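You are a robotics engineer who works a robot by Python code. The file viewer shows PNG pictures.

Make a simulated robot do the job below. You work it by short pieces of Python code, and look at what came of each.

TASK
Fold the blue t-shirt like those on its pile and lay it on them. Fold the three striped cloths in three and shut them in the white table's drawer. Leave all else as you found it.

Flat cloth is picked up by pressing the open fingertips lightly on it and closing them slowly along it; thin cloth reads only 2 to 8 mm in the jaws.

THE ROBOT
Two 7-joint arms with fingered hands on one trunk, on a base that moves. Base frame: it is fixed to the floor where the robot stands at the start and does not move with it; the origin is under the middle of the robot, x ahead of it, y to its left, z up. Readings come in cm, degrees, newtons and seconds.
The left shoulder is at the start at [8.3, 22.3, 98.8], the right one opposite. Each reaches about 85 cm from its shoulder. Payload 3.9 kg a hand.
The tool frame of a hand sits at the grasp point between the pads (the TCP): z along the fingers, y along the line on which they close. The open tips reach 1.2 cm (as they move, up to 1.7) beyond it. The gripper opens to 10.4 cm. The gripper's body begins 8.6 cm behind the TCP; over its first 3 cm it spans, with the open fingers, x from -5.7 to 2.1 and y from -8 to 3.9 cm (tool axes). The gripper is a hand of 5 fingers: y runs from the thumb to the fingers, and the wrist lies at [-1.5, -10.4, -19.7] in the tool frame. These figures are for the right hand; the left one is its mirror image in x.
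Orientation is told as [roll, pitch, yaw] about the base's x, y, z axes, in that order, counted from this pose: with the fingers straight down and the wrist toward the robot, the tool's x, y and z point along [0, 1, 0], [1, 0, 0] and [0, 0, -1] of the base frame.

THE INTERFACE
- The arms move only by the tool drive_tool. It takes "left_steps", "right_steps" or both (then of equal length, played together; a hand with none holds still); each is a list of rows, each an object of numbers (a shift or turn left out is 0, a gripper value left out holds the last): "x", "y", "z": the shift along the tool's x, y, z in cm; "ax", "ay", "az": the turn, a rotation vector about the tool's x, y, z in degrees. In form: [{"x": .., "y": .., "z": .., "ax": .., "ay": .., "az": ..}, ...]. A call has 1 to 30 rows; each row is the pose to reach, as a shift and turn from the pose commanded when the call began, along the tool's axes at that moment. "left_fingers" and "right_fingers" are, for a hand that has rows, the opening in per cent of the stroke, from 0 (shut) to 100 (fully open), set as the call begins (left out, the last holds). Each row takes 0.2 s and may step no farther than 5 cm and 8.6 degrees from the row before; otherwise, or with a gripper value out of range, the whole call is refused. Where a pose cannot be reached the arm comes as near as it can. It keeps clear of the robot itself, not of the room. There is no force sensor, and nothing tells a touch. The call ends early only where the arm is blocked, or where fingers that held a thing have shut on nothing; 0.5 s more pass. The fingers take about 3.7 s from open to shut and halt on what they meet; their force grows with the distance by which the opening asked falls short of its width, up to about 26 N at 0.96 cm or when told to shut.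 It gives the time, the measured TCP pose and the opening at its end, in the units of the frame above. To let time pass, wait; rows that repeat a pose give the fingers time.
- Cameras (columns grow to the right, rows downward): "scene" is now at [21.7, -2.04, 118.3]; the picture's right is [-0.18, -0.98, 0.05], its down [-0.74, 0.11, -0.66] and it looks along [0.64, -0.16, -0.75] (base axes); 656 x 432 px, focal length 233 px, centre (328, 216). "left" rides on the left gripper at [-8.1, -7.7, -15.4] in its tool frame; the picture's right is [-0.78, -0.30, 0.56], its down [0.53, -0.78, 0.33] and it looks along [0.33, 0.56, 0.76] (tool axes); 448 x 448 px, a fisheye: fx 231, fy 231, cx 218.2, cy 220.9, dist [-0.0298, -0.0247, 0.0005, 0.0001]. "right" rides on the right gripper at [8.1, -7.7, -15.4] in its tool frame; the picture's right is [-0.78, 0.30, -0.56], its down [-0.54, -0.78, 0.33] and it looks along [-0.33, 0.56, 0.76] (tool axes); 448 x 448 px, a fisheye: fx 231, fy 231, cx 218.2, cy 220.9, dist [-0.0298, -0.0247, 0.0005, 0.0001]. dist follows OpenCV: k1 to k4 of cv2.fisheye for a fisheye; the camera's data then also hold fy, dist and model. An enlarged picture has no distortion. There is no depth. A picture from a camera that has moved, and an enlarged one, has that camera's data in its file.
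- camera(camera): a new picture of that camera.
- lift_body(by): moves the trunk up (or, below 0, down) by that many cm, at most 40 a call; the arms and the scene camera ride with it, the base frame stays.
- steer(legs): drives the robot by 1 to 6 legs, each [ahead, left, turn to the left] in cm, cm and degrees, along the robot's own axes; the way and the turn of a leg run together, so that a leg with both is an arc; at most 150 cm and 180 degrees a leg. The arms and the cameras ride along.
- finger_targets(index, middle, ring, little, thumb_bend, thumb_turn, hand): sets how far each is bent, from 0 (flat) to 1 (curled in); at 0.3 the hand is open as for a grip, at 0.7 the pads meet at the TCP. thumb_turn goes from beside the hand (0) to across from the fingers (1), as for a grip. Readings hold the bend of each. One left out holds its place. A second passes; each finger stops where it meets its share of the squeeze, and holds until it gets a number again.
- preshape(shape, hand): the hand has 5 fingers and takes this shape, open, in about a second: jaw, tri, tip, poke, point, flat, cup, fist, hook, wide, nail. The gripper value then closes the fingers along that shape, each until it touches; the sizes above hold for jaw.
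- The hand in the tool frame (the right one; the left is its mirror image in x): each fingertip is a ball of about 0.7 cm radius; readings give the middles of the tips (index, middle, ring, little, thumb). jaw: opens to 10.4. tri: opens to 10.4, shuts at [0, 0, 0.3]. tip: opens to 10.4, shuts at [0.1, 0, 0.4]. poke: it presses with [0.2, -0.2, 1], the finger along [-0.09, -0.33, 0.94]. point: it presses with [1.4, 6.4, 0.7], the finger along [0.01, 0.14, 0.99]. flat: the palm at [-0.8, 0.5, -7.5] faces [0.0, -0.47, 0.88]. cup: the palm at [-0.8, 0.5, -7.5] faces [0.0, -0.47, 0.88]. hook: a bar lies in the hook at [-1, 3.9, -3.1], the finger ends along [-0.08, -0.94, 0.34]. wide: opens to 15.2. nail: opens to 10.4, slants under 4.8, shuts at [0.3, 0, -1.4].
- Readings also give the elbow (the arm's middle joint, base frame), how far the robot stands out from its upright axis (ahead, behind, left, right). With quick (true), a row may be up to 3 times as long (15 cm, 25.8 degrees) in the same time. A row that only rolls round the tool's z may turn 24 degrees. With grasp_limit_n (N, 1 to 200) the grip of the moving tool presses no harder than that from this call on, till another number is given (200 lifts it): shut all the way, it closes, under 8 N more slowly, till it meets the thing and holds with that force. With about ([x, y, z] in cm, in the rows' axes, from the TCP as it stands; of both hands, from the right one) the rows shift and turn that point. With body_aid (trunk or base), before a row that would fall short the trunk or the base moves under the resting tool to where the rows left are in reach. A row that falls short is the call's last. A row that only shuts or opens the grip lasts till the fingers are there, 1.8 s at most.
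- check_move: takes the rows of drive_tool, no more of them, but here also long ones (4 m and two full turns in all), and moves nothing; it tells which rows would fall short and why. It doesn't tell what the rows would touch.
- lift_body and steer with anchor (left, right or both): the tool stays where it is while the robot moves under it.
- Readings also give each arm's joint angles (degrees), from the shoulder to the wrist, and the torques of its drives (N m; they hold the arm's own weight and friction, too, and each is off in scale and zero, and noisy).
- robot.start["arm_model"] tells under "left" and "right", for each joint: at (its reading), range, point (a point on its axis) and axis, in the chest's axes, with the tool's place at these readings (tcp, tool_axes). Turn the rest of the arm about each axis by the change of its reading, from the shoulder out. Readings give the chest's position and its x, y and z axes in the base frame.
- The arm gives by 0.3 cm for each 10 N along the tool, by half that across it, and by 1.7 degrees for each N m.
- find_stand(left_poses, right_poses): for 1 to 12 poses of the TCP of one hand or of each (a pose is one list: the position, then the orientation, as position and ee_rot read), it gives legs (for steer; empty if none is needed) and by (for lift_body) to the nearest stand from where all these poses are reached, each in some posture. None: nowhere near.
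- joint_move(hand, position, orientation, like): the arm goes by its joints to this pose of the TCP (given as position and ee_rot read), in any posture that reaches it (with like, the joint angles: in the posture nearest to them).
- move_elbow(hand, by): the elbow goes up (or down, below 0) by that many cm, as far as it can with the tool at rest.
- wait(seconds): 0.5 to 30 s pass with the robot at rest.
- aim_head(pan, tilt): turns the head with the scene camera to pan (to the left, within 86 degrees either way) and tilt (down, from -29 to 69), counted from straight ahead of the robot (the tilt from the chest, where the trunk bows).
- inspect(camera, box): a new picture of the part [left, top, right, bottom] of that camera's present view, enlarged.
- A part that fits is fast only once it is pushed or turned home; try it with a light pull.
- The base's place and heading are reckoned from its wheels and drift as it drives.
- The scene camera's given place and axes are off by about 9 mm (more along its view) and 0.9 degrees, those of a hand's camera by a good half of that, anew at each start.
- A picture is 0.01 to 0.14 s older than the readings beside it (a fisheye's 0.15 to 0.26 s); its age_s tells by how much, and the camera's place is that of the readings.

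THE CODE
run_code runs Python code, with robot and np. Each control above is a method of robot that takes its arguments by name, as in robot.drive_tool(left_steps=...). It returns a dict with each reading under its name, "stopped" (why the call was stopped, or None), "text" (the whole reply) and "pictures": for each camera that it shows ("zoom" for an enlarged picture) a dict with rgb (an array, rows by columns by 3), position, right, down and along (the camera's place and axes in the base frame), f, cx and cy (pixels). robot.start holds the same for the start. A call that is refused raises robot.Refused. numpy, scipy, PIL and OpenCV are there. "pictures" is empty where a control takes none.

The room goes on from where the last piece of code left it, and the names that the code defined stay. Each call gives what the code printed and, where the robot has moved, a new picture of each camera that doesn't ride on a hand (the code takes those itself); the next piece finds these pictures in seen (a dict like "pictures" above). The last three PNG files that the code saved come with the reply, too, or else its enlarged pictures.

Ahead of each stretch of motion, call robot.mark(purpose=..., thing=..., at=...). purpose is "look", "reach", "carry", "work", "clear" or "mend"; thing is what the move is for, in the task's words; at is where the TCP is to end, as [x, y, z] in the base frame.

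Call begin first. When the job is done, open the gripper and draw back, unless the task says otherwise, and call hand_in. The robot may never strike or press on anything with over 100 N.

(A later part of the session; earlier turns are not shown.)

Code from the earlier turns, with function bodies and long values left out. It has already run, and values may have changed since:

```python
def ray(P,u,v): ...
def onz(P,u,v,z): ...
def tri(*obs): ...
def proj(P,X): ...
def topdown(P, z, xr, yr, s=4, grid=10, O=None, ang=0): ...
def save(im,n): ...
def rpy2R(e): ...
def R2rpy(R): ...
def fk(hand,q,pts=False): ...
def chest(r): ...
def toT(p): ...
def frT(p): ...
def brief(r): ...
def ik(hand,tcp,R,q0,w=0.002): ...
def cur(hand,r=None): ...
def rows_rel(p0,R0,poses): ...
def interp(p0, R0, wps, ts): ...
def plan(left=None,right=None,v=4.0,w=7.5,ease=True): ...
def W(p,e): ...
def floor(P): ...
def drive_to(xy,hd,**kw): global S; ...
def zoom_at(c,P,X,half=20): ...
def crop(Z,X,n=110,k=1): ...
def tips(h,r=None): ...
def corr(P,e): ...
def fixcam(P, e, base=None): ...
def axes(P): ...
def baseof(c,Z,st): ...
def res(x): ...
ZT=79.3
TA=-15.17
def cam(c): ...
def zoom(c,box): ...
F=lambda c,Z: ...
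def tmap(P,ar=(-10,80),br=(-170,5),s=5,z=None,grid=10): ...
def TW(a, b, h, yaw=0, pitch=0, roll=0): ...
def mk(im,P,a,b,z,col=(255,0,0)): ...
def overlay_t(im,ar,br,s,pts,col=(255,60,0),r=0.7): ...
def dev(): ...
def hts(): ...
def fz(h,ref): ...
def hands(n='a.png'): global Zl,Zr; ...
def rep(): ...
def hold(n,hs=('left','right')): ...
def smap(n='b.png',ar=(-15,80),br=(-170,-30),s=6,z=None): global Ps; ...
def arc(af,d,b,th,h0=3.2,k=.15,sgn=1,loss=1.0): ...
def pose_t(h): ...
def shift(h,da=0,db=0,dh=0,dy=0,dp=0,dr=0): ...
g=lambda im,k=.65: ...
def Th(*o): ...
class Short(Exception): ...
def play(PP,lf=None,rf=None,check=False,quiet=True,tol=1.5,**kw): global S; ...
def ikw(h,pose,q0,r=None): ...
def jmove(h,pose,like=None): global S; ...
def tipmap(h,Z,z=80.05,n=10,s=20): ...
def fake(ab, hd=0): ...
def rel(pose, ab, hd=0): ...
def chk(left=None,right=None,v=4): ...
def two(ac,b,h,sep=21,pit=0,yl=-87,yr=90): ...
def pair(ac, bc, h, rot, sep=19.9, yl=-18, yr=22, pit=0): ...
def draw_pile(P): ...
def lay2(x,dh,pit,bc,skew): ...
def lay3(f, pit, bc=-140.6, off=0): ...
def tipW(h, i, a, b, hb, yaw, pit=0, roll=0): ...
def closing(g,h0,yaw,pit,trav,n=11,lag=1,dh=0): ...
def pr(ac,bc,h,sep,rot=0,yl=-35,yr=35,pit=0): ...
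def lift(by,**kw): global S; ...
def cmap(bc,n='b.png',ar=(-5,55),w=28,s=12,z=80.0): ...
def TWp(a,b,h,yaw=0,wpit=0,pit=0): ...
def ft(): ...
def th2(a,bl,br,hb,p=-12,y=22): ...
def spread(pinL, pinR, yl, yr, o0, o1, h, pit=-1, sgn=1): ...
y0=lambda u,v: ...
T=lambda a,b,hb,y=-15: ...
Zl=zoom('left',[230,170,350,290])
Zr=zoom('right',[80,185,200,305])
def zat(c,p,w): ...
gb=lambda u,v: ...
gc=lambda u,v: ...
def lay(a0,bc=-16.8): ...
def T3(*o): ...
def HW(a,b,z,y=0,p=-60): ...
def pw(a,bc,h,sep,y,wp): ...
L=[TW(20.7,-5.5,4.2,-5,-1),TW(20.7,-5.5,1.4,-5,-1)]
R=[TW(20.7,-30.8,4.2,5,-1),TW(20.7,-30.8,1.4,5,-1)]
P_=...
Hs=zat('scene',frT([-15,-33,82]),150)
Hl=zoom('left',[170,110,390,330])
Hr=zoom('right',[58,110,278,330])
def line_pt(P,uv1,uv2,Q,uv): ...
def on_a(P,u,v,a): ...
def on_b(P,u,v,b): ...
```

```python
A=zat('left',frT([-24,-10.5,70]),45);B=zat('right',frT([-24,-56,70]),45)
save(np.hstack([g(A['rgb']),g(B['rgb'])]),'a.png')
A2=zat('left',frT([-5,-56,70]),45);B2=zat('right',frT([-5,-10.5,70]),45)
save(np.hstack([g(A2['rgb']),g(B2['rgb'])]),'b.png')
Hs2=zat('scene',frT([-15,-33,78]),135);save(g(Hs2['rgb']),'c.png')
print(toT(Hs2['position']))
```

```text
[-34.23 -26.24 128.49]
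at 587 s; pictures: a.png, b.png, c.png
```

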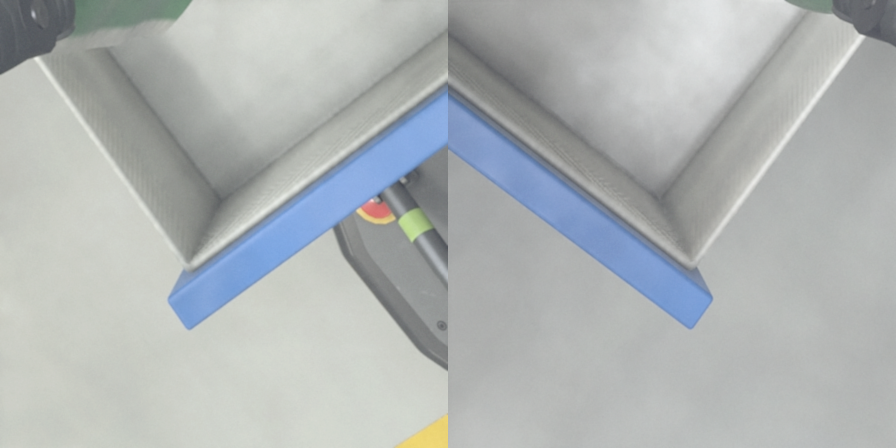

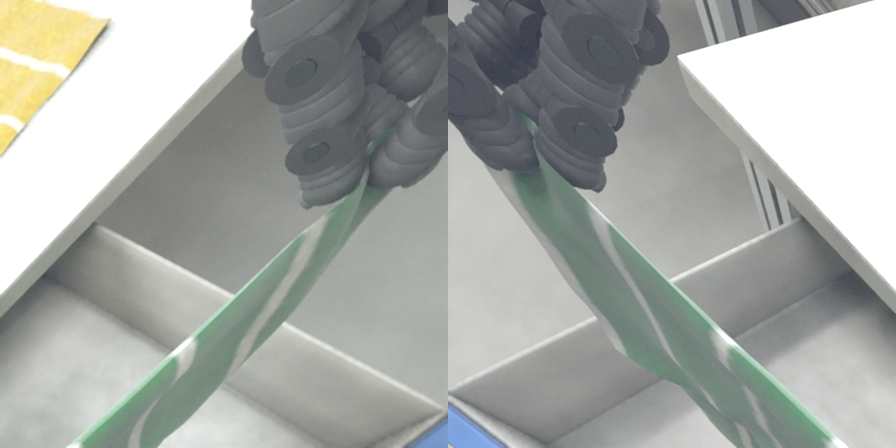

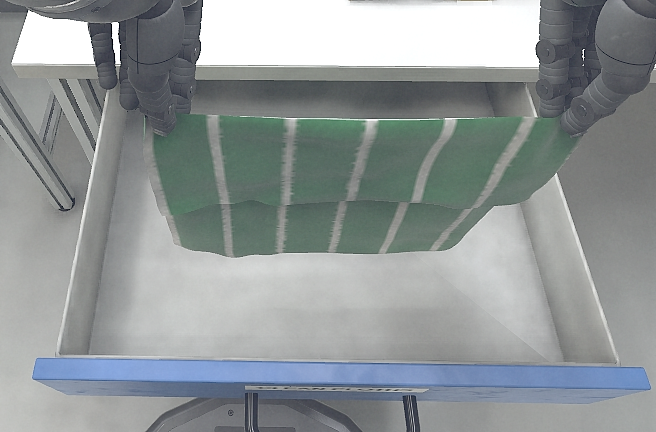

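```python
print('floor FL',T3((A,222,200),(B2,96,445)),' wall top FL',T3((A,191,266),(B2,0,399)))
print('floor FR',T3((B,215,199),(A2,383,438)),' wall top FR',T3((B,245,264),(A2,441,412)))
print('short L corner',T3((Hs2,162,215),(B2,166,349),(A,55,58)))
print('short s5',T3((Hs2,472,208),(A2,228,378)))
c=toT(Hs2['position'])
for nm,pts in dict(low=[(176,244),(229,256),(280,253),(333,252),(383,253),(434,250)],short=[(166,216),(225,204),(286,204),(351,201),(416,203),(476,207)]).items():
    q=np.array([on_a(Hs2,u,v,-15.5) for u,v in pts]);s=4.93*4/abs(q[5,1]-q[1,1]);print(nm,round(s,3),(c+(q-c)*s).round(1).tolist())
```

```text
floor FL (array([-25.7, -10.3,  68.1]), [0.06, 0.06])  wall top FL (array([-26.1,  -9.7,  75.1]), [0.04, 0.04])
floor FR (array([-25.2, -53.1,  74.9]), [0.15, 0.15])  wall top FR (array([-26.4, -56.4,  74.4]), [0.11, 0.11])
short L corner (array([-17. , -17.4,  85.2]), [1.48, 1.3, 2.73])
short s5 (array([-17.2, -43.2,  87.2]), [0.78, 0.78])
low 0.948 [[-16.5, -18.6, 74.7], [-16.5, -23.5, 71.2], [-16.5, -28.6, 72.3], [-16.5, -33.7, 72.8], [-16.5, -38.6, 72.6], [-16.5, -43.3, 73.5]]
short 0.926 [[-16.9, -18.8, 83.0], [-16.9, -23.8, 85.6], [-16.9, -28.6, 85.7], [-16.9, -33.6, 86.4], [-16.9, -38.7, 86.1], [-16.9, -43.5, 85.4]]
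at 587 s; pictures: none, as the robot has not moved
```

```python
robot.mark(purpose='work',thing='green striped cloth',at=[float(x) for x in frT([-4.2,-20.6,ZT+1.6])])
P_=[pw(-16.2,-33.2,15,25.3,12,17),pw(-14.5,-33.2,12.6,25.3,11,15),pw(-4.2,-33.2,1.7,25.3,6,0)]
play(plan(left=[p[0] for p in P_],right=[p[1] for p in P_],v=[1.6,1.6,2]),quiet=False);ft()
Hs=zat('scene',frT([-12,-33,72]),110);save(g(Hs['rgb']),'b.png')
Hl=zoom('left',[170,130,390,350]);Hr=zoom('right',[58,130,278,350]);save(np.hstack([g(Hl['rgb']),g(Hr['rgb'])]),'a.png')
save(tmap(Hs,(-28,4),(-58,-8),14,z=68.1,grid=5),'c.png')
```

```text
t 590.3 stopped None base [16.85, -5.97, -15.1] chest [17.21, -6.27, 109.77] bow 6.6 travel [-21.4, 17.7] out [48.0, 41.0, 45.0, 56.0]
  left [60.58, -12.16, 80.96] [0.2, -0.1, -21.1] open 0.0 q [85.1, 32.8, -95.4, 123.3, 38.3, -84.1, 89.0] elbow [58.0, 22.5, 103.5]
  right [53.94, -36.54, 81.01] [0.1, 0.0, -9.0] open 0.0 q [70.1, 59.9, -78.3, 129.8, 38.9, -73.4, 67.6] elbow [23.7, -59.4, 101.7]
 L [[-0.64, 0.09, 0.36], [1.09, 0.12, 0.46], [-0.09, -1.21, 0.44]] 0.0 
 R [[0.51, 0.06, 0.31], [-1.24, -0.13, 0.44], [-0.17, -1.17, 0.29]] 0.0
at 591 s; pictures: scene, b.png, a.png, c.png
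```

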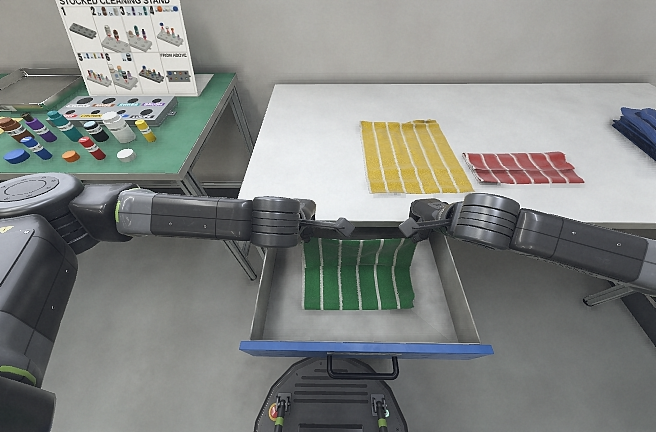

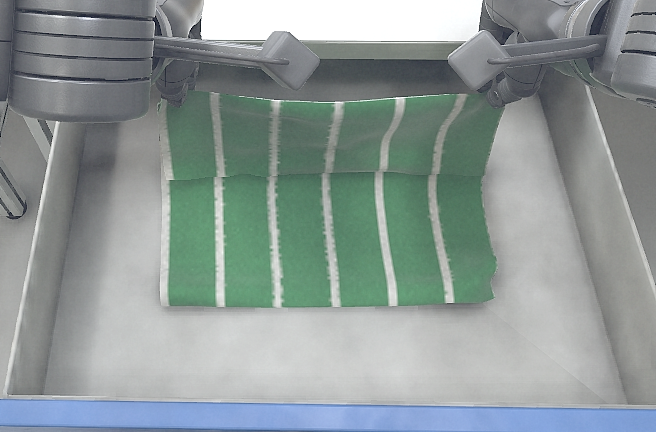

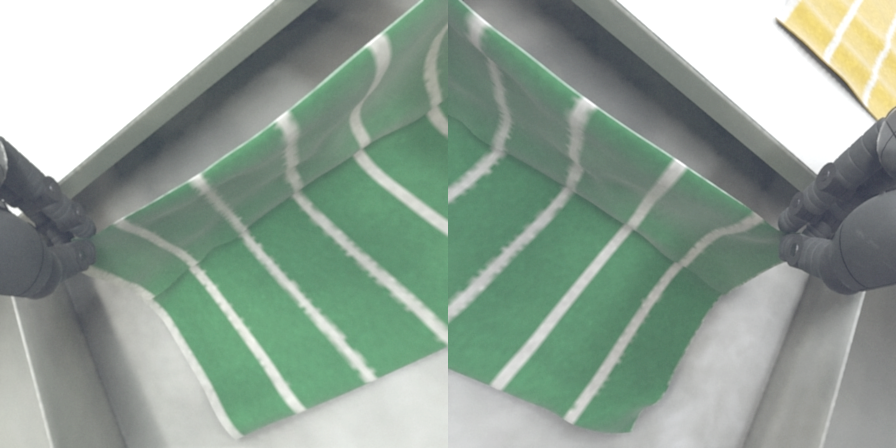

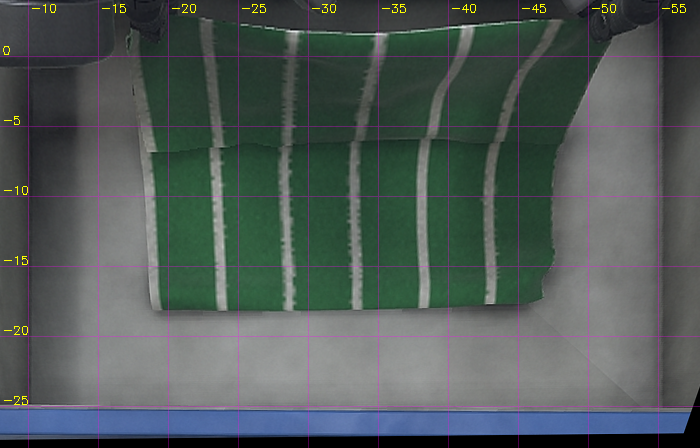

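```python
print('P3 s1',T3((Hs,219,177),(Hl,193,265)))
print('P3 s3',T3((Hs,326,173),(Hl,296,190),(Hr,125,190)))
print('P3 s4',T3((Hs,379,171),(Hl,359,150),(Hr,183,227)))
print('P3 s5',T3((Hs,433,175),(Hr,233,263)))
print('P1 L',T3((Hs,161,306),(Hl,237,439)),'s2',T3((Hs,277,307),(Hl,372,380)),'s4',T3((Hs,394,305),(Hr,49,387)),'R',T3((Hs,492,297),(Hr,183,433)))
print('crest',T3((Hs,338,101),(Hl,285,116),(Hr,138,100)))
```

```text
P3 s1 (array([ -6.5, -23.3,  68. ]), [0.06, 0.06])
P3 s3 (array([ -5.6, -33.5,  67.2]), [0.01, 0.02, 0.02])
P3 s4 (array([ -5.7, -38.5,  67.6]), [0.08, 0.05, 0.06])
P3 s5 (array([ -5.9, -43.6,  67.4]), [0.0, 0.0])
P1 L (array([-17.7, -18.7,  66.5]), [0.03, 0.03]) s2 (array([-17.7, -28.6,  66.3]), [0.06, 0.06]) s4 (array([-17.5, -38.5,  66.7]), [0.04, 0.04]) R (array([-16.8, -47.2,  66.8]), [0.14, 0.14])
crest (array([ -5.5, -33.3,  80.2]), [0.05, 0.09, 0.12])
at 591 s; pictures: none, as the robot has not moved
```

```python
robot.mark(purpose='work',thing='green striped cloth',at=[float(x) for x in frT([-16.3,-20.5,69.4])])
P_=[pw(-5.6,-33.2,0.6,25.5,6,0),pw(-11.5,-33.2,-4.8,25.6,6,-2),pw(-16.3,-33.2,-9.8,25.6,6,-4)]
play(plan(left=[p[0] for p in P_],right=[p[1] for p in P_],v=[1.4,1.8,1.6]),quiet=False);ft();print(dev())
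Hs=zat('scene',frT([-12,-33,70]),100);save(g(Hs['rgb']),'b.png')
Hl=zoom('left',[150,110,370,330]);Hr=zoom('right',[78,110,298,330]);save(np.hstack([g(Hl['rgb']),g(Hr['rgb'])]),'a.png')
save(tmap(Hs,(-28,4),(-58,-8),14,z=67.3,grid=5),'c.png')
```

```text
t 594.4 stopped None base [16.85, -5.97, -15.1] chest [17.08, -6.25, 109.81] bow 6.5 travel [-21.4, 17.7] out [37.0, 41.0, 44.0, 57.0]
  left [48.98, -8.9, 69.42] [0.6, -3.6, -21.2] open 0.0 q [67.0, 29.0, -113.3, 131.1, 6.5, -93.8, 106.3] elbow [55.0, 21.5, 94.2]
  right [42.25, -33.6, 69.5] [-0.1, -3.8, -9.2] open 0.0 q [45.7, 64.4, -91.9, 138.3, -3.4, -70.1, 87.1] elbow [17.2, -59.0, 97.0]
 L [[-0.64, 0.09, 0.36], [1.09, 0.12, 0.46], [-0.09, -1.21, 0.44]] 0.0 
 R [[0.51, 0.06, 0.31], [-1.24, -0.13, 0.44], [0.01, -1.22, 0.29]] 0.0
{'left': array([ 0.06,  0.01, -0.08]), 'right': array([0.03, 0.02, 0.  ])}
at 594 s; pictures: scene, b.png, a.png, c.png
```

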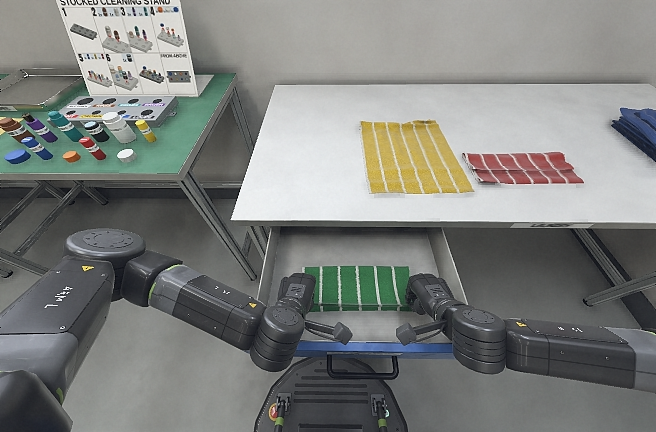

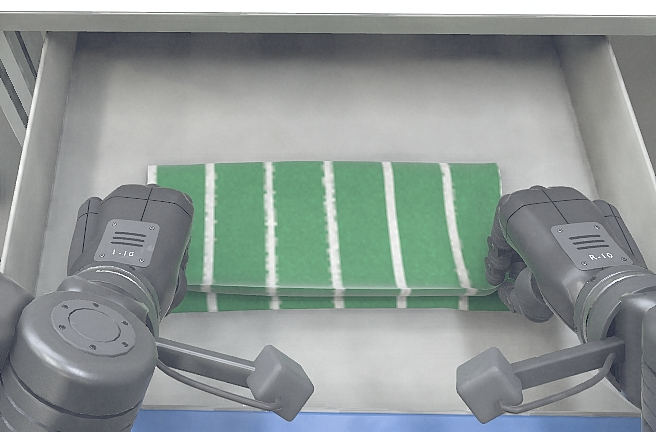

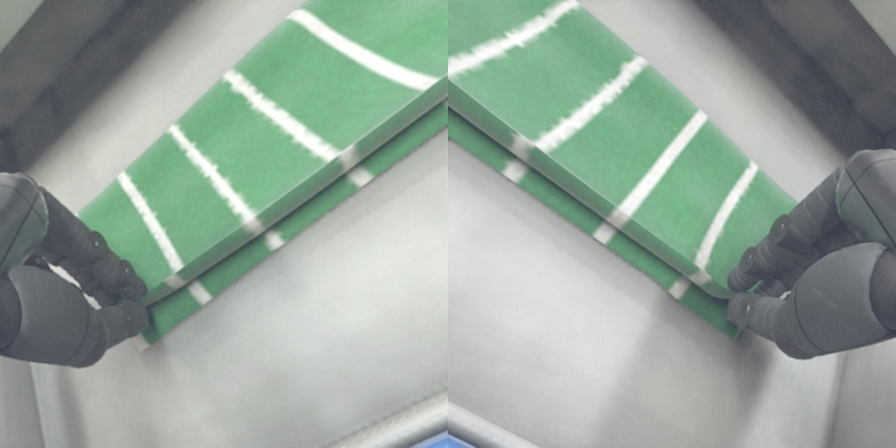

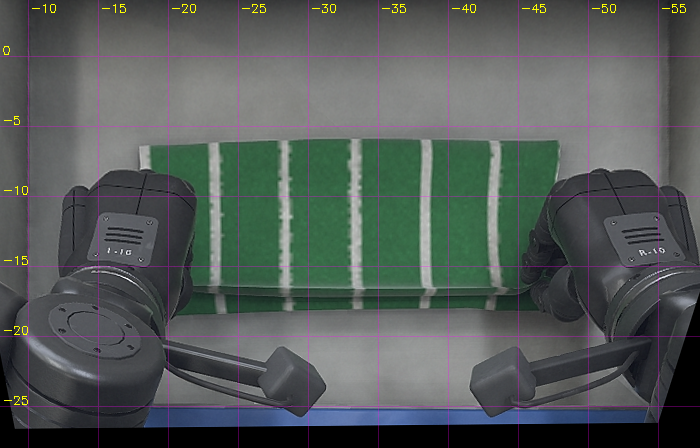

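```python
robot.mark(purpose='clear',thing='green striped cloth',at=[float(x) for x in frT([-12,-20.5,ZT+6])])
P_=[pw(-16.9,-33.2,-9.8,25.6,6,-3),pw(-17.6,-33.2,-9.0,25.6,6,0),pw(-17.6,-33.2,-6,25.6,6,2),pw(-12,-33.2,5,25.6,6,3)]
play(plan(left=[p[0] for p in P_],right=[p[1] for p in P_],v=[.2,.45,1.8,3.5]),lf=42,rf=42,quiet=False);ft()
Hs=zat('scene',frT([-12,-33,70]),100);save(g(Hs['rgb']),'b.png')
Hl=zoom('left',[150,110,370,330]);Hr=zoom('right',[78,110,298,330]);save(np.hstack([g(Hl['rgb']),g(Hr['rgb'])]),'a.png')
```

```text
Traceback (most recent call last):
  File "code218", line 4, in <module>
    play(plan(left=[p[0] for p in P_],right=[p[1] for p in P_],v=[.2,.45,1.8,3.5]),lf=42,rf=42,quiet=False);ft()
    ~~~~^^^^^^^^^^^^^^^^^^^^^^^^^^^^^^^^^^^^^^^^^^^^^^^^^^^^^^^^^^^^^^^^^^^^^^^^^^^^^^^^^^^^^^^^^^^^^^^^^^^
  File "code33", line 11, in play
    if 'every row is in reach' not in r['text']: raise Short('NOT MOVED: '+r['text'].split('\nleft fingertips')[0].split('\nright fingertips')[0])
                                                 ^^^^^^^^^^^^^^^^^^^^^^^^^^^^^^^^^^^^^^^^^^^^^^^^^^^^^^^^^^^^^^^^^^^^^^^^^^^^^^^^^^^^^^^^^^^^^^^^^
Short: NOT MOVED: right hand would fall short: row 8, 9, 10, 11, 12 (row 8: joint 4 at its end (1 is at the shoulder); short by 1.0 cm and 0.0 degrees; the last pose is in reach with the trunk moved by 5.0 cm; with body_aid the robot looks for a place from which the rows are in reach)
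at 594 s; pictures: scene
```

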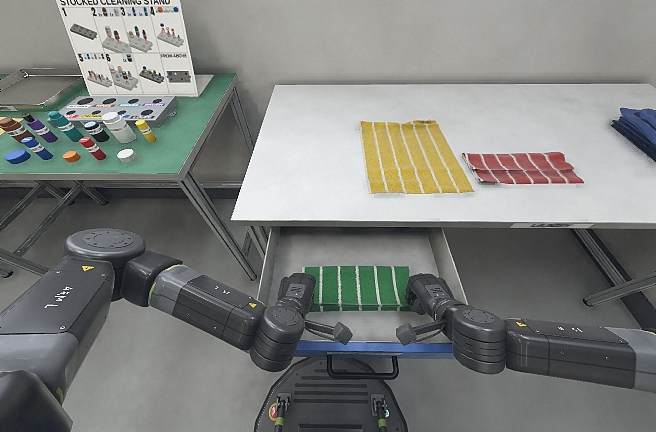

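```python
P_=[pw(-16.9,-33.2,-9.8,25.6,6,-2),pw(-17.5,-33.2,-9.0,25.6,6,2),pw(-17,-33.2,-6,25.6,6,8),pw(-9,-33.2,5,25.6,6,6)]
play(plan(left=[p[0] for p in P_],right=[p[1] for p in P_],v=[.2,.45,1.8,3.5]),lf=42,rf=42,quiet=False);ft()
Hs=zat('scene',frT([-12,-33,70]),100);save(g(Hs['rgb']),'b.png')
Hl=zoom('left',[150,150,370,370]);Hr=zoom('right',[78,150,298,370]);save(np.hstack([g(Hl['rgb']),g(Hr['rgb'])]),'a.png')
```

```text
t 598.0 stopped None base [16.85, -5.97, -15.1] chest [17.15, -6.26, 109.86] bow 6.5 travel [-21.4, 17.7] out [46.0, 41.0, 45.0, 57.0]
  left [56.04, -10.81, 84.15] [-0.6, 6.2, -21.2] open 4.26 q [86.7, 33.3, -89.8, 129.7, 49.6, -90.7, 90.0] elbow [58.1, 22.7, 104.7]
  right [49.26, -35.54, 84.28] [0.5, 6.0, -9.3] open 4.26 q [74.2, 62.8, -75.6, 136.9, 50.7, -80.9, 68.2] elbow [22.7, -60.1, 103.6]
 L [[-0.61, 2.81, 0.45], [1.12, 2.86, 0.39], [-0.07, -2.97, 0.3]] 4.26 
 R [[0.61, 2.86, 0.38], [-1.04, 2.91, 0.42], [0.01, -3.05, 0.2]] 4.26
at 598 s; pictures: scene, b.png, a.png
```

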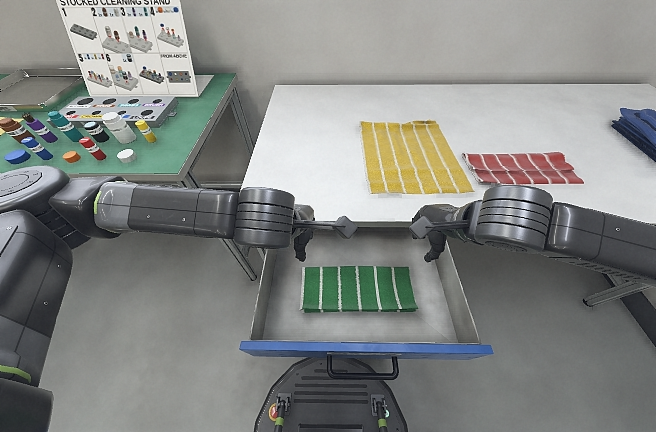

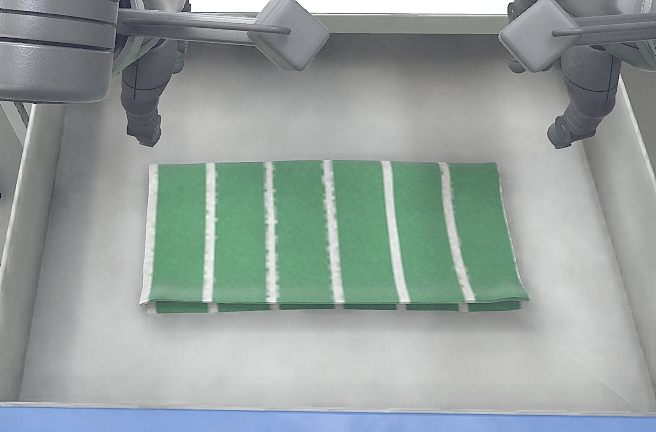

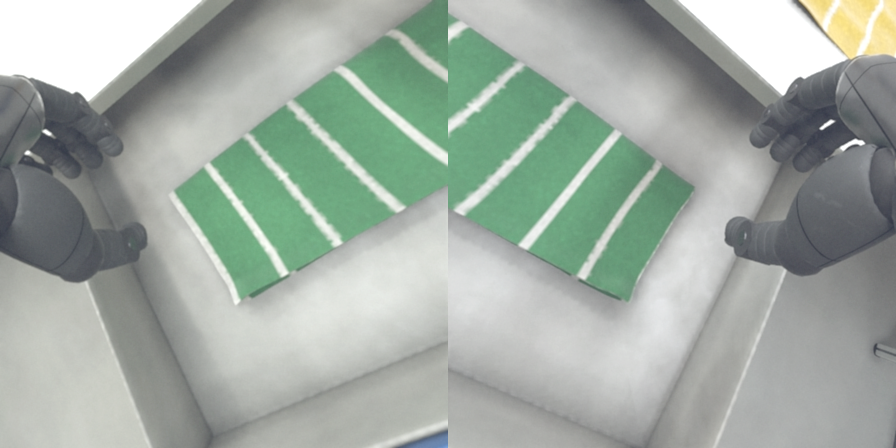

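```python
print('crest',T3((Hs,272,302),(Hl,338,243)),T3((Hs,404,302),(Hl,447,165),(Hr,76,247)),T3((Hs,470,301),(Hr,134,278)),T3((Hs,529,299),(Hr,182,301)))
print('far fold',T3((Hs,328,161),(Hl,290,102),(Hr,123,99)),T3((Hs,150,165),(Hl,171,192)),T3((Hs,497,164),(Hr,246,186)))
```

```text
crest (array([-17.7, -28.2,  67.4]), [0.08, 0.08]) (array([-17.3, -38.5,  66. ]), [0.26, 0.58, 0.55]) (array([-17.7, -43.5,  67.9]), [0.04, 0.04]) (array([-17.5, -48. ,  67.9]), [0.03, 0.03])
far fold (array([ -5.9, -33.3,  67.2]), [0.13, 0.13, 0.07]) (array([ -6.1, -18. ,  66.6]), [0.03, 0.03]) (array([ -5.8, -48. ,  66.7]), [0.14, 0.14])
at 598 s; pictures: none, as the robot has not moved
```

```python
robot.mark(purpose='reach',thing='yellow striped cloth',at=[float(x) for x in frT([22.7,-38.6,ZT+1.4])])
P_=[pw(0,-34.5,9,25.5,6,2),pw(19,-37.3,8.5,25.3,5,-1)]
play(plan(left=[p[0] for p in P_],right=[p[1] for p in P_],v=4.5))
drive_to(frT([-48,-40]),TA)
print(pose_t('left'),pose_t('right'))
Z=cmap(-51,'b.png',ar=(-2,52),w=26,s=14);hands()
```

```text
t 601.9 stopped None base [13.18, -19.34, -15.2] chest [13.63, -19.89, 109.86] bow 6.6 travel [-21.5, 17.7] out [74.0, 41.0, 34.0, 49.0]
  left [78.15, -35.97, 87.64] [0.3, -0.9, -20.4] open 4.26 q [91.5, 11.8, -85.2, 65.7, 53.8, -67.3, 54.3] elbow [55.6, -3.1, 106.9]
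  right [71.44, -60.33, 87.72] [0.3, -1.0, -10.2] open 4.26 q [83.4, 39.4, -71.5, 76.2, 58.3, -64.1, 32.6] elbow [31.2, -67.7, 104.1]
[np.float64(18.991984162685206), np.float64(-38.86438649411971), np.float64(8.340000000000003), np.float64(-5.2299999999999995), np.float64(-0.8999999999999949), np.float64(0.30000000000000004)] [np.float64(18.890422071168235), np.float64(-64.13142797391245), np.float64(8.420000000000002), np.float64(4.97), np.float64(-1.0000000000000013), np.float64(0.30000000000000004)]
at 602 s; pictures: scene, b.png, a.png
```

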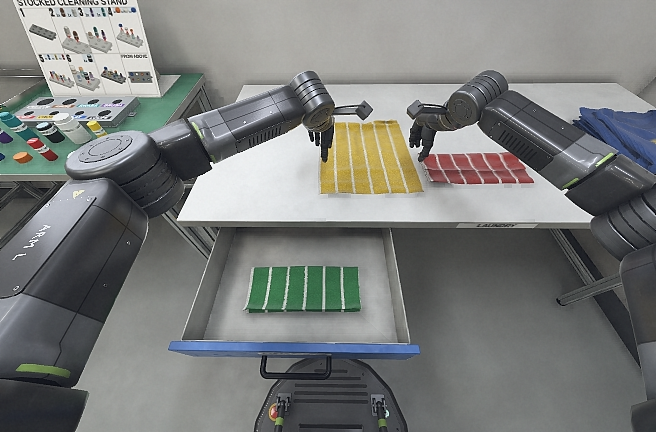

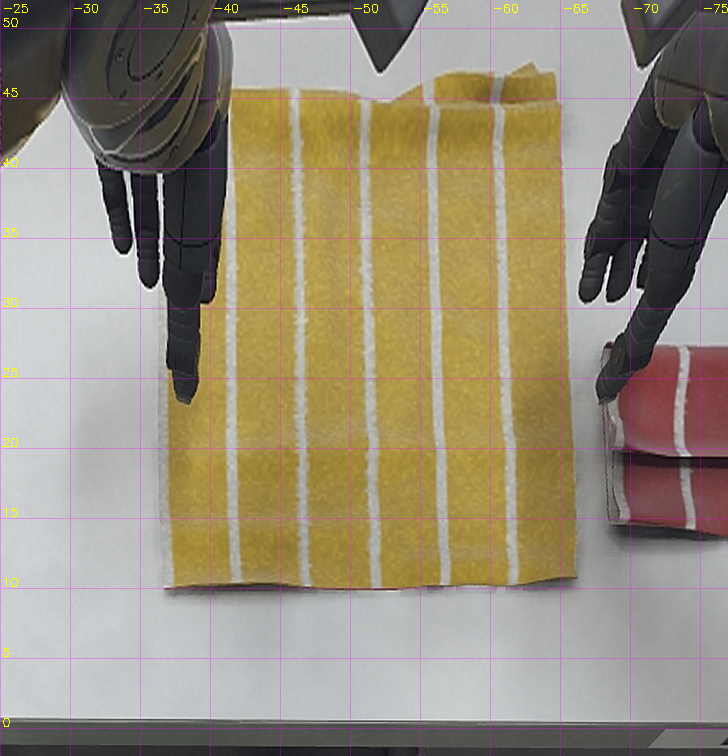

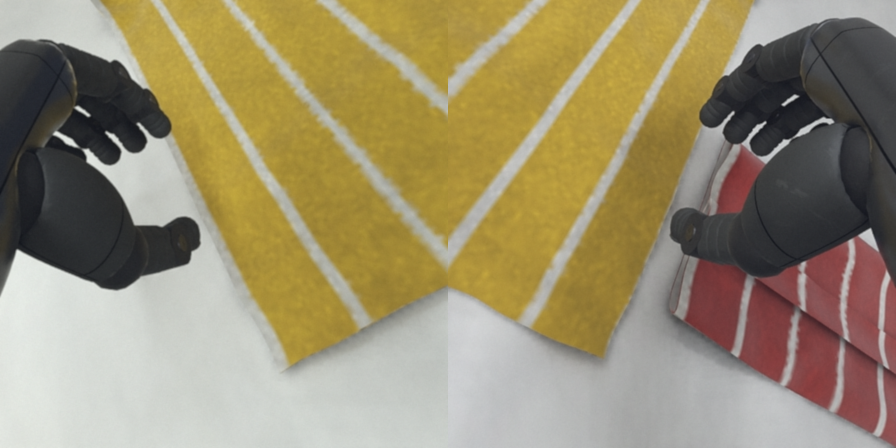

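```python
print(toT(onz(Zl,283,371,80.05)).round(1),toT(onz(Zr,158,358,80.05)).round(1))
L=[TW(22.8,-38.7,4.2,-4,-1),TW(22.8,-38.7,1.4,-4,-1)]
R=[TW(23.35,-63.6,4.2,5,-1),TW(23.35,-63.6,1.4,5,-1)]
sp=24.9
P_=[pw(22,-51.1,7,sp,5,-1),pw(17,-50,19,sp,6,0),pw(9,-46,29.5,sp,8,3),pw(-6,-36,27.5,sp,10,10),pw(-15,-33.2,19,sp,12,17),pw(-16.2,-33.2,15,sp,12,17),pw(-4.2,-33.2,2.5,sp,6,0),pw(-16.3,-33.2,-8.5,sp,6,-4)]
r=chk(L+[p[0] for p in P_],R+[p[1] for p in P_])
if 'every row is in reach' in r['text']:
    play(plan(left=L,right=R,v=[2.5,1.1]),lf=42,rf=42);print(hts(),dev())
    hands('b.png')
    if min(hts().values())>1.65:
        play(hold(7),lf=0,rf=0,grasp_limit_n=6);ft();print(hts())
        hands()
```

```text
[  9.9 -37.1  80. ] [ 10.7 -66.7  80. ]
every row is in reach
{'left': 1.91, 'right': 1.96} {'left': array([-0.02,  0.04,  0.51]), 'right': array([0.06, 0.13, 0.56])}
 L [[-0.54, -0.19, 0.29], [1.14, 0.06, 0.36], [0.06, -1.44, 0.4]] 0.0 
 R [[0.64, 0.14, 0.3], [-1.08, 0.2, 0.37], [-0.06, -1.31, 0.3]] 0.0
{'left': 1.97, 'right': 1.98}
at 607 s; pictures: scene, b.png, a.png
```

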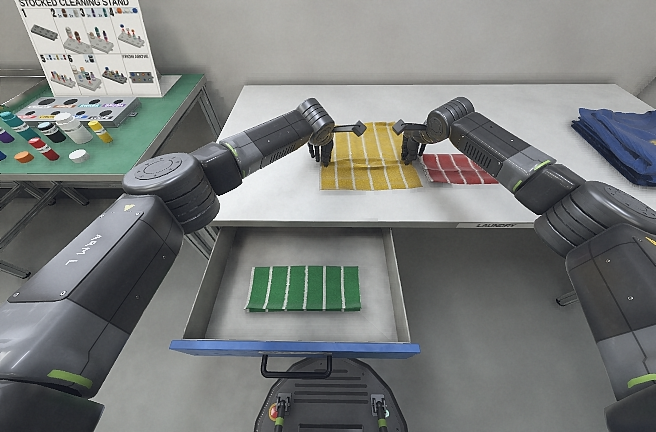

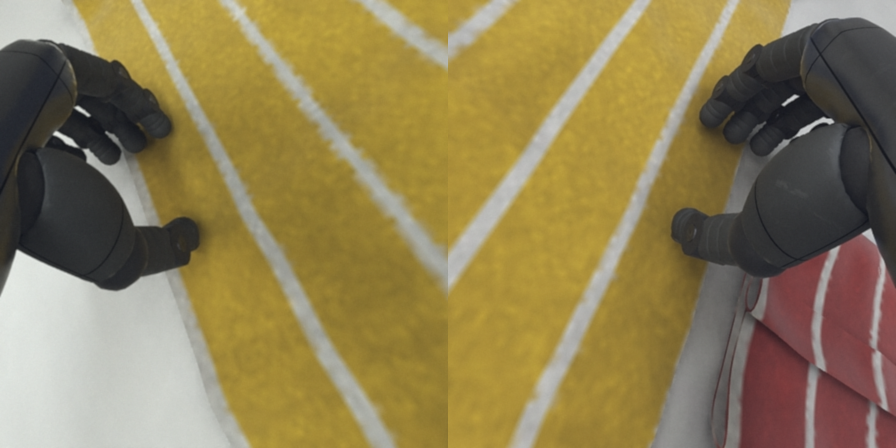

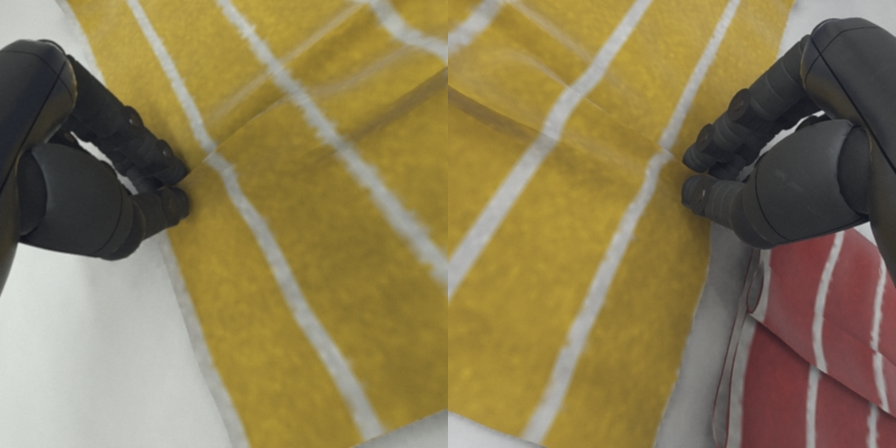

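```python
robot.mark(purpose='carry',thing='yellow striped cloth',at=[float(x) for x in frT([-15,-20.2,ZT+19])])
sp=25.1;bc=-32.6
P_=[pw(22,-51.1,7,24.9,5,-1),pw(17,-50,19,sp,6,0),pw(9,-46,29.5,sp,8,3),pw(-6,-35.5,27.5,sp,10,10),pw(-15,bc,19,sp,12,17)]
play(plan(left=[p[0] for p in P_],right=[p[1] for p in P_],v=[2,3.5,3.5,3,2.5]),quiet=False);ft()
Hs=zat('scene',frT([-15,-33,80]),135);save(g(Hs['rgb']),'b.png')
Hl=zoom('left',[170,110,390,330]);Hr=zoom('right',[58,110,278,330]);save(np.hstack([g(Hl['rgb']),g(Hr['rgb'])]),'a.png')
```

```text
t 612.8 stopped None base [13.18, -19.34, -15.1] chest [13.49, -19.54, 109.94] bow 6.5 travel [-21.5, 17.7] out [40.0, 41.0, 58.0, 45.0]
  left [50.24, -8.77, 98.31] [-3.9, 16.5, -27.7] open 0.0 q [98.0, 64.7, -65.9, 136.7, 92.9, -94.0, 61.5] elbow [45.8, 24.5, 110.8]
  right [43.72, -33.0, 98.3] [3.4, 16.8, -2.5] open 0.0 q [103.3, 31.8, -73.6, 129.6, 87.3, -97.1, 85.8] elbow [34.7, -64.8, 113.6]
 L [[-0.61, 0.03, 0.27], [1.14, 0.06, 0.36], [-0.01, -1.27, 0.39]] 0.0 
 R [[0.58, 0.15, 0.4], [-1.08, 0.2, 0.37], [-0.06, -1.31, 0.3]] 0.0
at 613 s; pictures: scene, b.png, a.png
```

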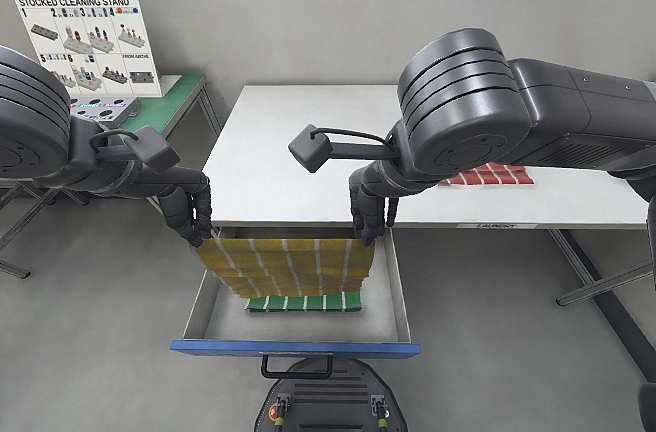

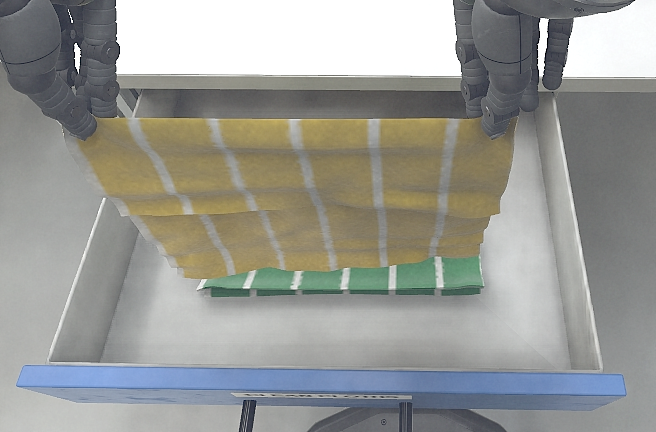

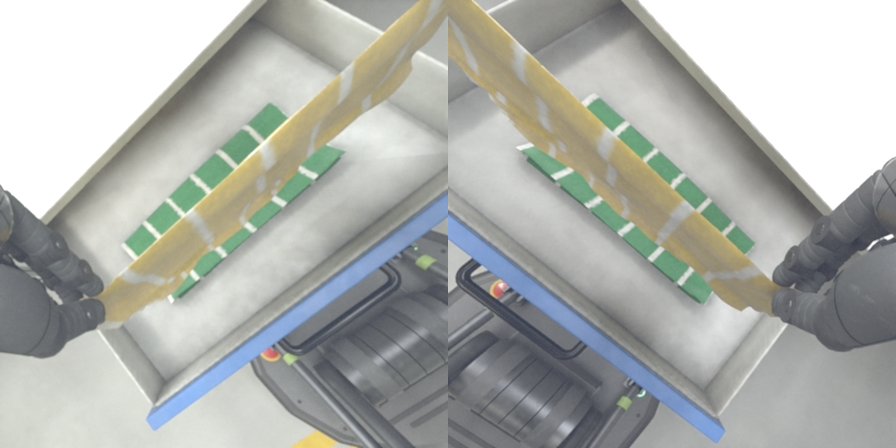

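```python
for nm,pts in dict(low=[(186,278),(232,275),(283,270),(333,270),(384,267),(433,256),(479,257)],short=[(122,215),(188,214),(253,211),(316,207),(379,207),(443,215),(499,213)]).items():
    print(nm,[on_a(Hs,u,v,-16)[1:].tolist() for u,v in pts])
Z=zat('scene',frT([-16,-33,73]),80);save(g(Z['rgb']),'b.png')
A=zat('left',frT([-16,-28,74]),50);B=zat('right',frT([-16,-30,74]),50);save(np.hstack([g(A['rgb']),g(B['rgb'])]),'a.png')
```

```text
low [[-15.5, 64.9], [-20.9, 66.1], [-26.8, 67.9], [-32.1, 68.0], [-37.5, 69.1], [-42.5, 72.7], [-47.0, 72.5]]
short [[-15.7, 82.8], [-21.5, 83.1], [-27.1, 83.8], [-32.5, 84.7], [-37.6, 84.8], [-42.9, 83.1], [-47.5, 83.6]]
at 615 s; pictures: b.png, a.png
```

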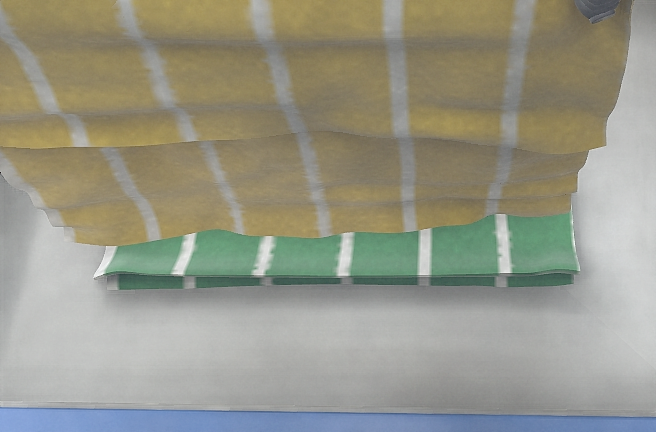

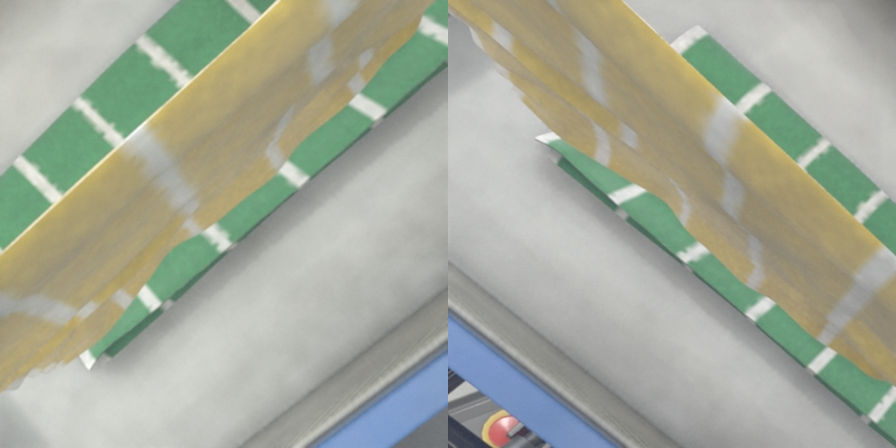

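```python
robot.mark(purpose='work',thing='yellow striped cloth',at=[float(x) for x in frT([-4,-20.2,ZT+3])])
bc=-32.8
P_=[pw(-16.2,bc,16.5,sp,12,17),pw(-14.2,bc,13.8,sp,11,15),pw(-4.1,bc,3.0,sp,6,0)]
play(plan(left=[p[0] for p in P_],right=[p[1] for p in P_],v=[1.6,1.6,2]),quiet=False);ft()
Hs=zat('scene',frT([-12,-33,72]),110);save(g(Hs['rgb']),'b.png')
Hl=zoom('left',[170,130,390,350]);Hr=zoom('right',[58,130,278,350]);save(np.hstack([g(Hl['rgb']),g(Hr['rgb'])]),'a.png')
save(tmap(Hs,(-28,4),(-58,-8),14,z=67.7,grid=5),'c.png')
```

```text
t 618.4 stopped None base [13.18, -19.34, -15.1] chest [13.53, -19.56, 109.9] bow 6.5 travel [-21.5, 17.7] out [48.0, 41.0, 57.0, 44.0]
  left [60.78, -11.84, 82.3] [-0.1, -0.1, -21.2] open 0.0 q [74.9, 61.0, -81.6, 130.3, 41.1, -72.8, 68.6] elbow [46.3, 23.2, 103.3]
  right [54.14, -36.15, 82.33] [-0.2, 0.1, -9.2] open 0.0 q [86.4, 32.0, -94.3, 123.1, 40.6, -84.9, 88.4] elbow [34.5, -64.8, 104.4]
 L [[-0.61, 0.03, 0.27], [1.14, 0.06, 0.36], [-0.01, -1.27, 0.39]] 0.0 
 R [[0.58, 0.15, 0.4], [-1.08, 0.2, 0.37], [-0.06, -1.31, 0.3]] 0.0
at 619 s; pictures: scene, b.png, a.png, c.png
```

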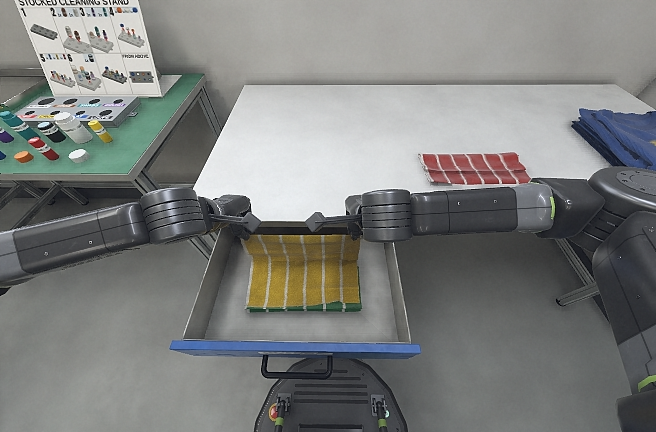

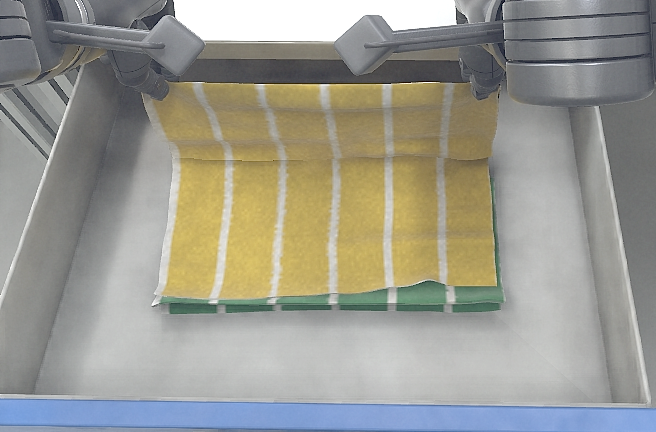

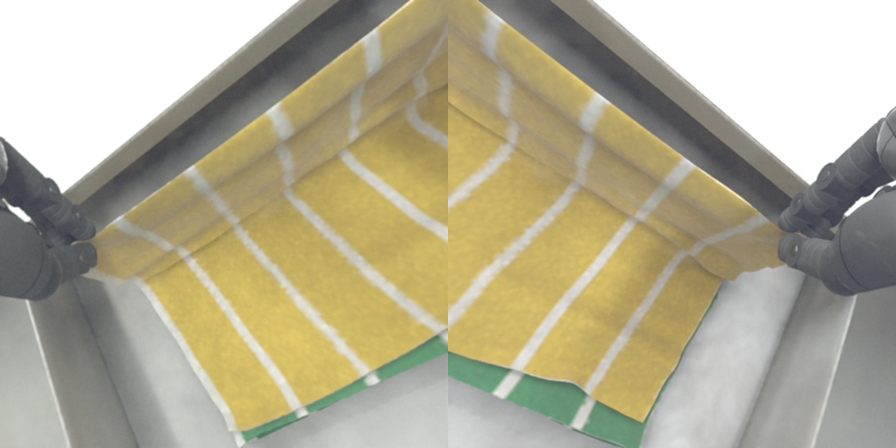

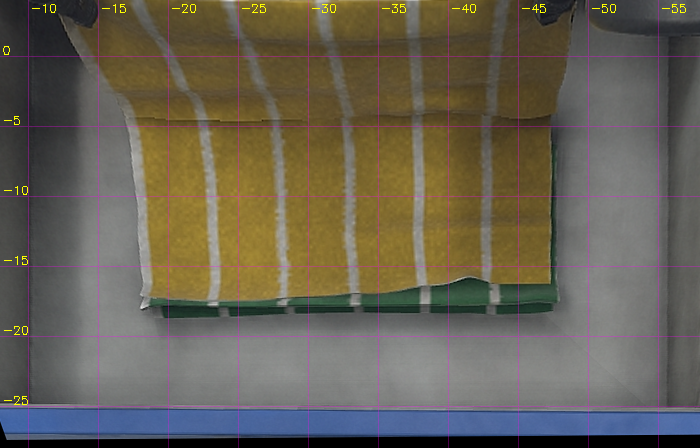

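```python
print('P3 s1',T3((Hs,228,159),(Hl,183,251)),'s3',T3((Hs,335,158),(Hl,289,185),(Hr,134,182)),'s5',T3((Hs,441,159),(Hr,238,252)))
print('P1 s2',T3((Hs,274,297),(Hl,368,375)),'s4',T3((Hs,392,288),(Hr,67,370)))
robot.mark(purpose='work',thing='yellow striped cloth',at=[float(x) for x in frT([-16.2,-20.2,70.7])])
P_=[pw(-5.3,bc,1.5,sp,6,0),pw(-11.2,bc,-3.8,sp+.1,6,-2),pw(-16.1,bc,-8.5,sp+.2,6,-4)]
play(plan(left=[p[0] for p in P_],right=[p[1] for p in P_],v=[1.4,1.8,1.6]),quiet=False);ft();print(dev())
Hs=zat('scene',frT([-12,-33,70]),100);save(g(Hs['rgb']),'b.png')
Hl=zoom('left',[150,110,370,330]);Hr=zoom('right',[78,110,298,330]);save(np.hstack([g(Hl['rgb']),g(Hr['rgb'])]),'a.png')
save(tmap(Hs,(-28,4),(-58,-8),14,z=68.5,grid=5),'c.png')
```

```text
P3 s1 (array([ -4.7, -22.6,  68.4]), [0.12, 0.12]) s3 (array([ -4.9, -33. ,  69. ]), [0.22, 0.12, 0.23]) s5 (array([ -4.9, -42.9,  69. ]), [0.1, 0.1])
P1 s2 (array([-17.3, -28.2,  67.7]), [0.07, 0.07]) s4 (array([-16.5, -38.2,  67.5]), [0.05, 0.05])
t 621.9 stopped None base [13.18, -19.34, -15.1] chest [13.42, -19.51, 109.96] bow 6.4 travel [-21.5, 17.7] out [38.0, 41.0, 58.0, 43.0]
  left [49.17, -8.61, 70.83] [0.5, -4.0, -21.3] open 0.0 q [49.9, 65.1, -94.9, 140.0, -2.1, -71.4, 87.8] elbow [41.0, 25.9, 98.1]
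  right [42.53, -33.09, 70.81] [-0.7, -3.7, -9.2] open 0.0 q [68.9, 28.0, -112.8, 132.2, 8.8, -95.1, 106.7] elbow [32.8, -62.3, 95.1]
 L [[-0.61, 0.03, 0.27], [1.14, 0.06, 0.36], [-0.01, -1.27, 0.39]] 0.0 
 R [[0.58, 0.15, 0.4], [-1.08, 0.2, 0.37], [-0.06, -1.31, 0.3]] 0.0
{'left': array([-0.01,  0.11,  0.03]), 'right': array([-0.03,  0.05,  0.01])}
at 622 s; pictures: scene, b.png, a.png, c.png
```

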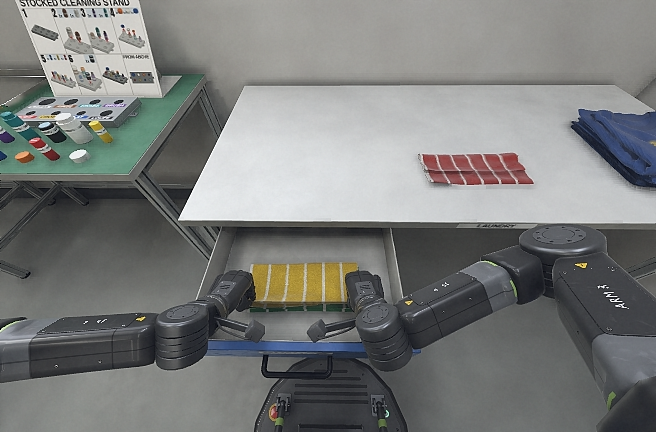

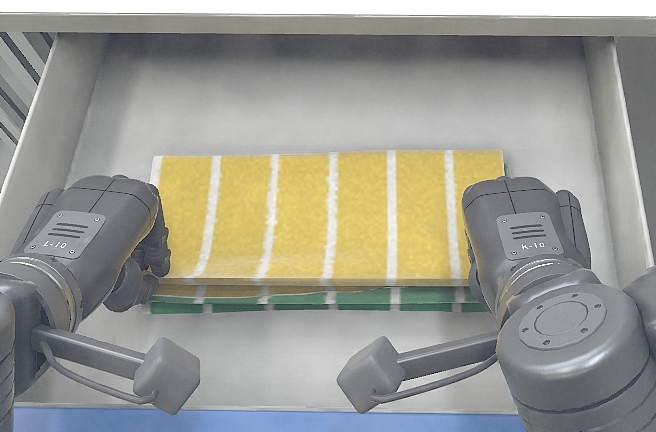

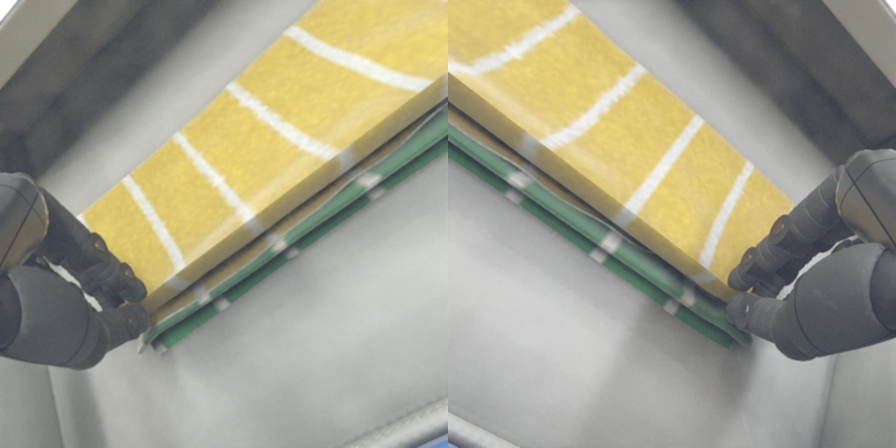

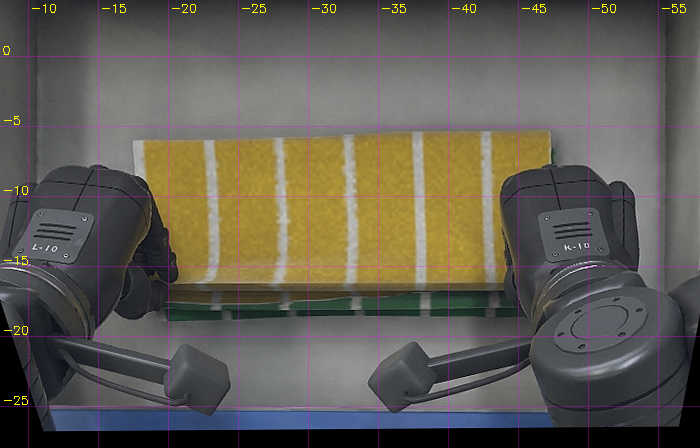

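```python
robot.mark(purpose='clear',thing='yellow striped cloth',at=[float(x) for x in frT([-9,-20.2,ZT+6])])
P_=[pw(-16.5,bc,-8.5,25.3,6,0),pw(-17.1,bc,-7.8,25.3,6,5),pw(-16.6,bc,-4.8,25.3,6,10),pw(-9,bc-1,6,25.3,6,7),pw(3,bc-8,10.5,25.3,6,2),pw(18,-55,9.5,25.3,6,0)]
play(plan(left=[p[0] for p in P_],right=[p[1] for p in P_],v=[.2,.45,1.8,3.5,4.5,4.5]),lf=34,rf=34,quiet=False);ft()
Hs=zat('scene',frT([-12,-33,70]),100);save(g(Hs['rgb']),'b.png')
Rs0=zat('scene',frT([20,-83,80]),80);save(Rs0['rgb'],'a.png')
```

```text
t 626.9 stopped None base [13.18, -19.34, -15.1] chest [13.66, -19.82, 109.82] bow 6.6 travel [-21.5, 17.7] out [72.0, 41.0, 31.0, 51.0]
  left [76.35, -39.1, 88.83] [0.0, -0.1, -21.3] open 3.43 q [90.1, 6.8, -79.7, 63.3, 51.1, -71.7, 52.8] elbow [55.1, -5.9, 106.1]
  right [69.64, -63.45, 88.88] [-0.2, -0.1, -8.9] open 3.37 q [92.0, 44.9, -83.7, 76.8, 68.5, -59.2, 29.7] elbow [29.2, -69.6, 107.7]
 L [[-0.51, 2.48, 0.34], [1.1, 2.45, 0.4], [-0.08, -2.65, 0.3]] 3.43 
 R [[0.6, 2.51, 0.36], [-1.08, 2.5, 0.35], [-0.05, -2.6, 0.4]] 3.37
at 627 s; pictures: scene, b.png, a.png
```

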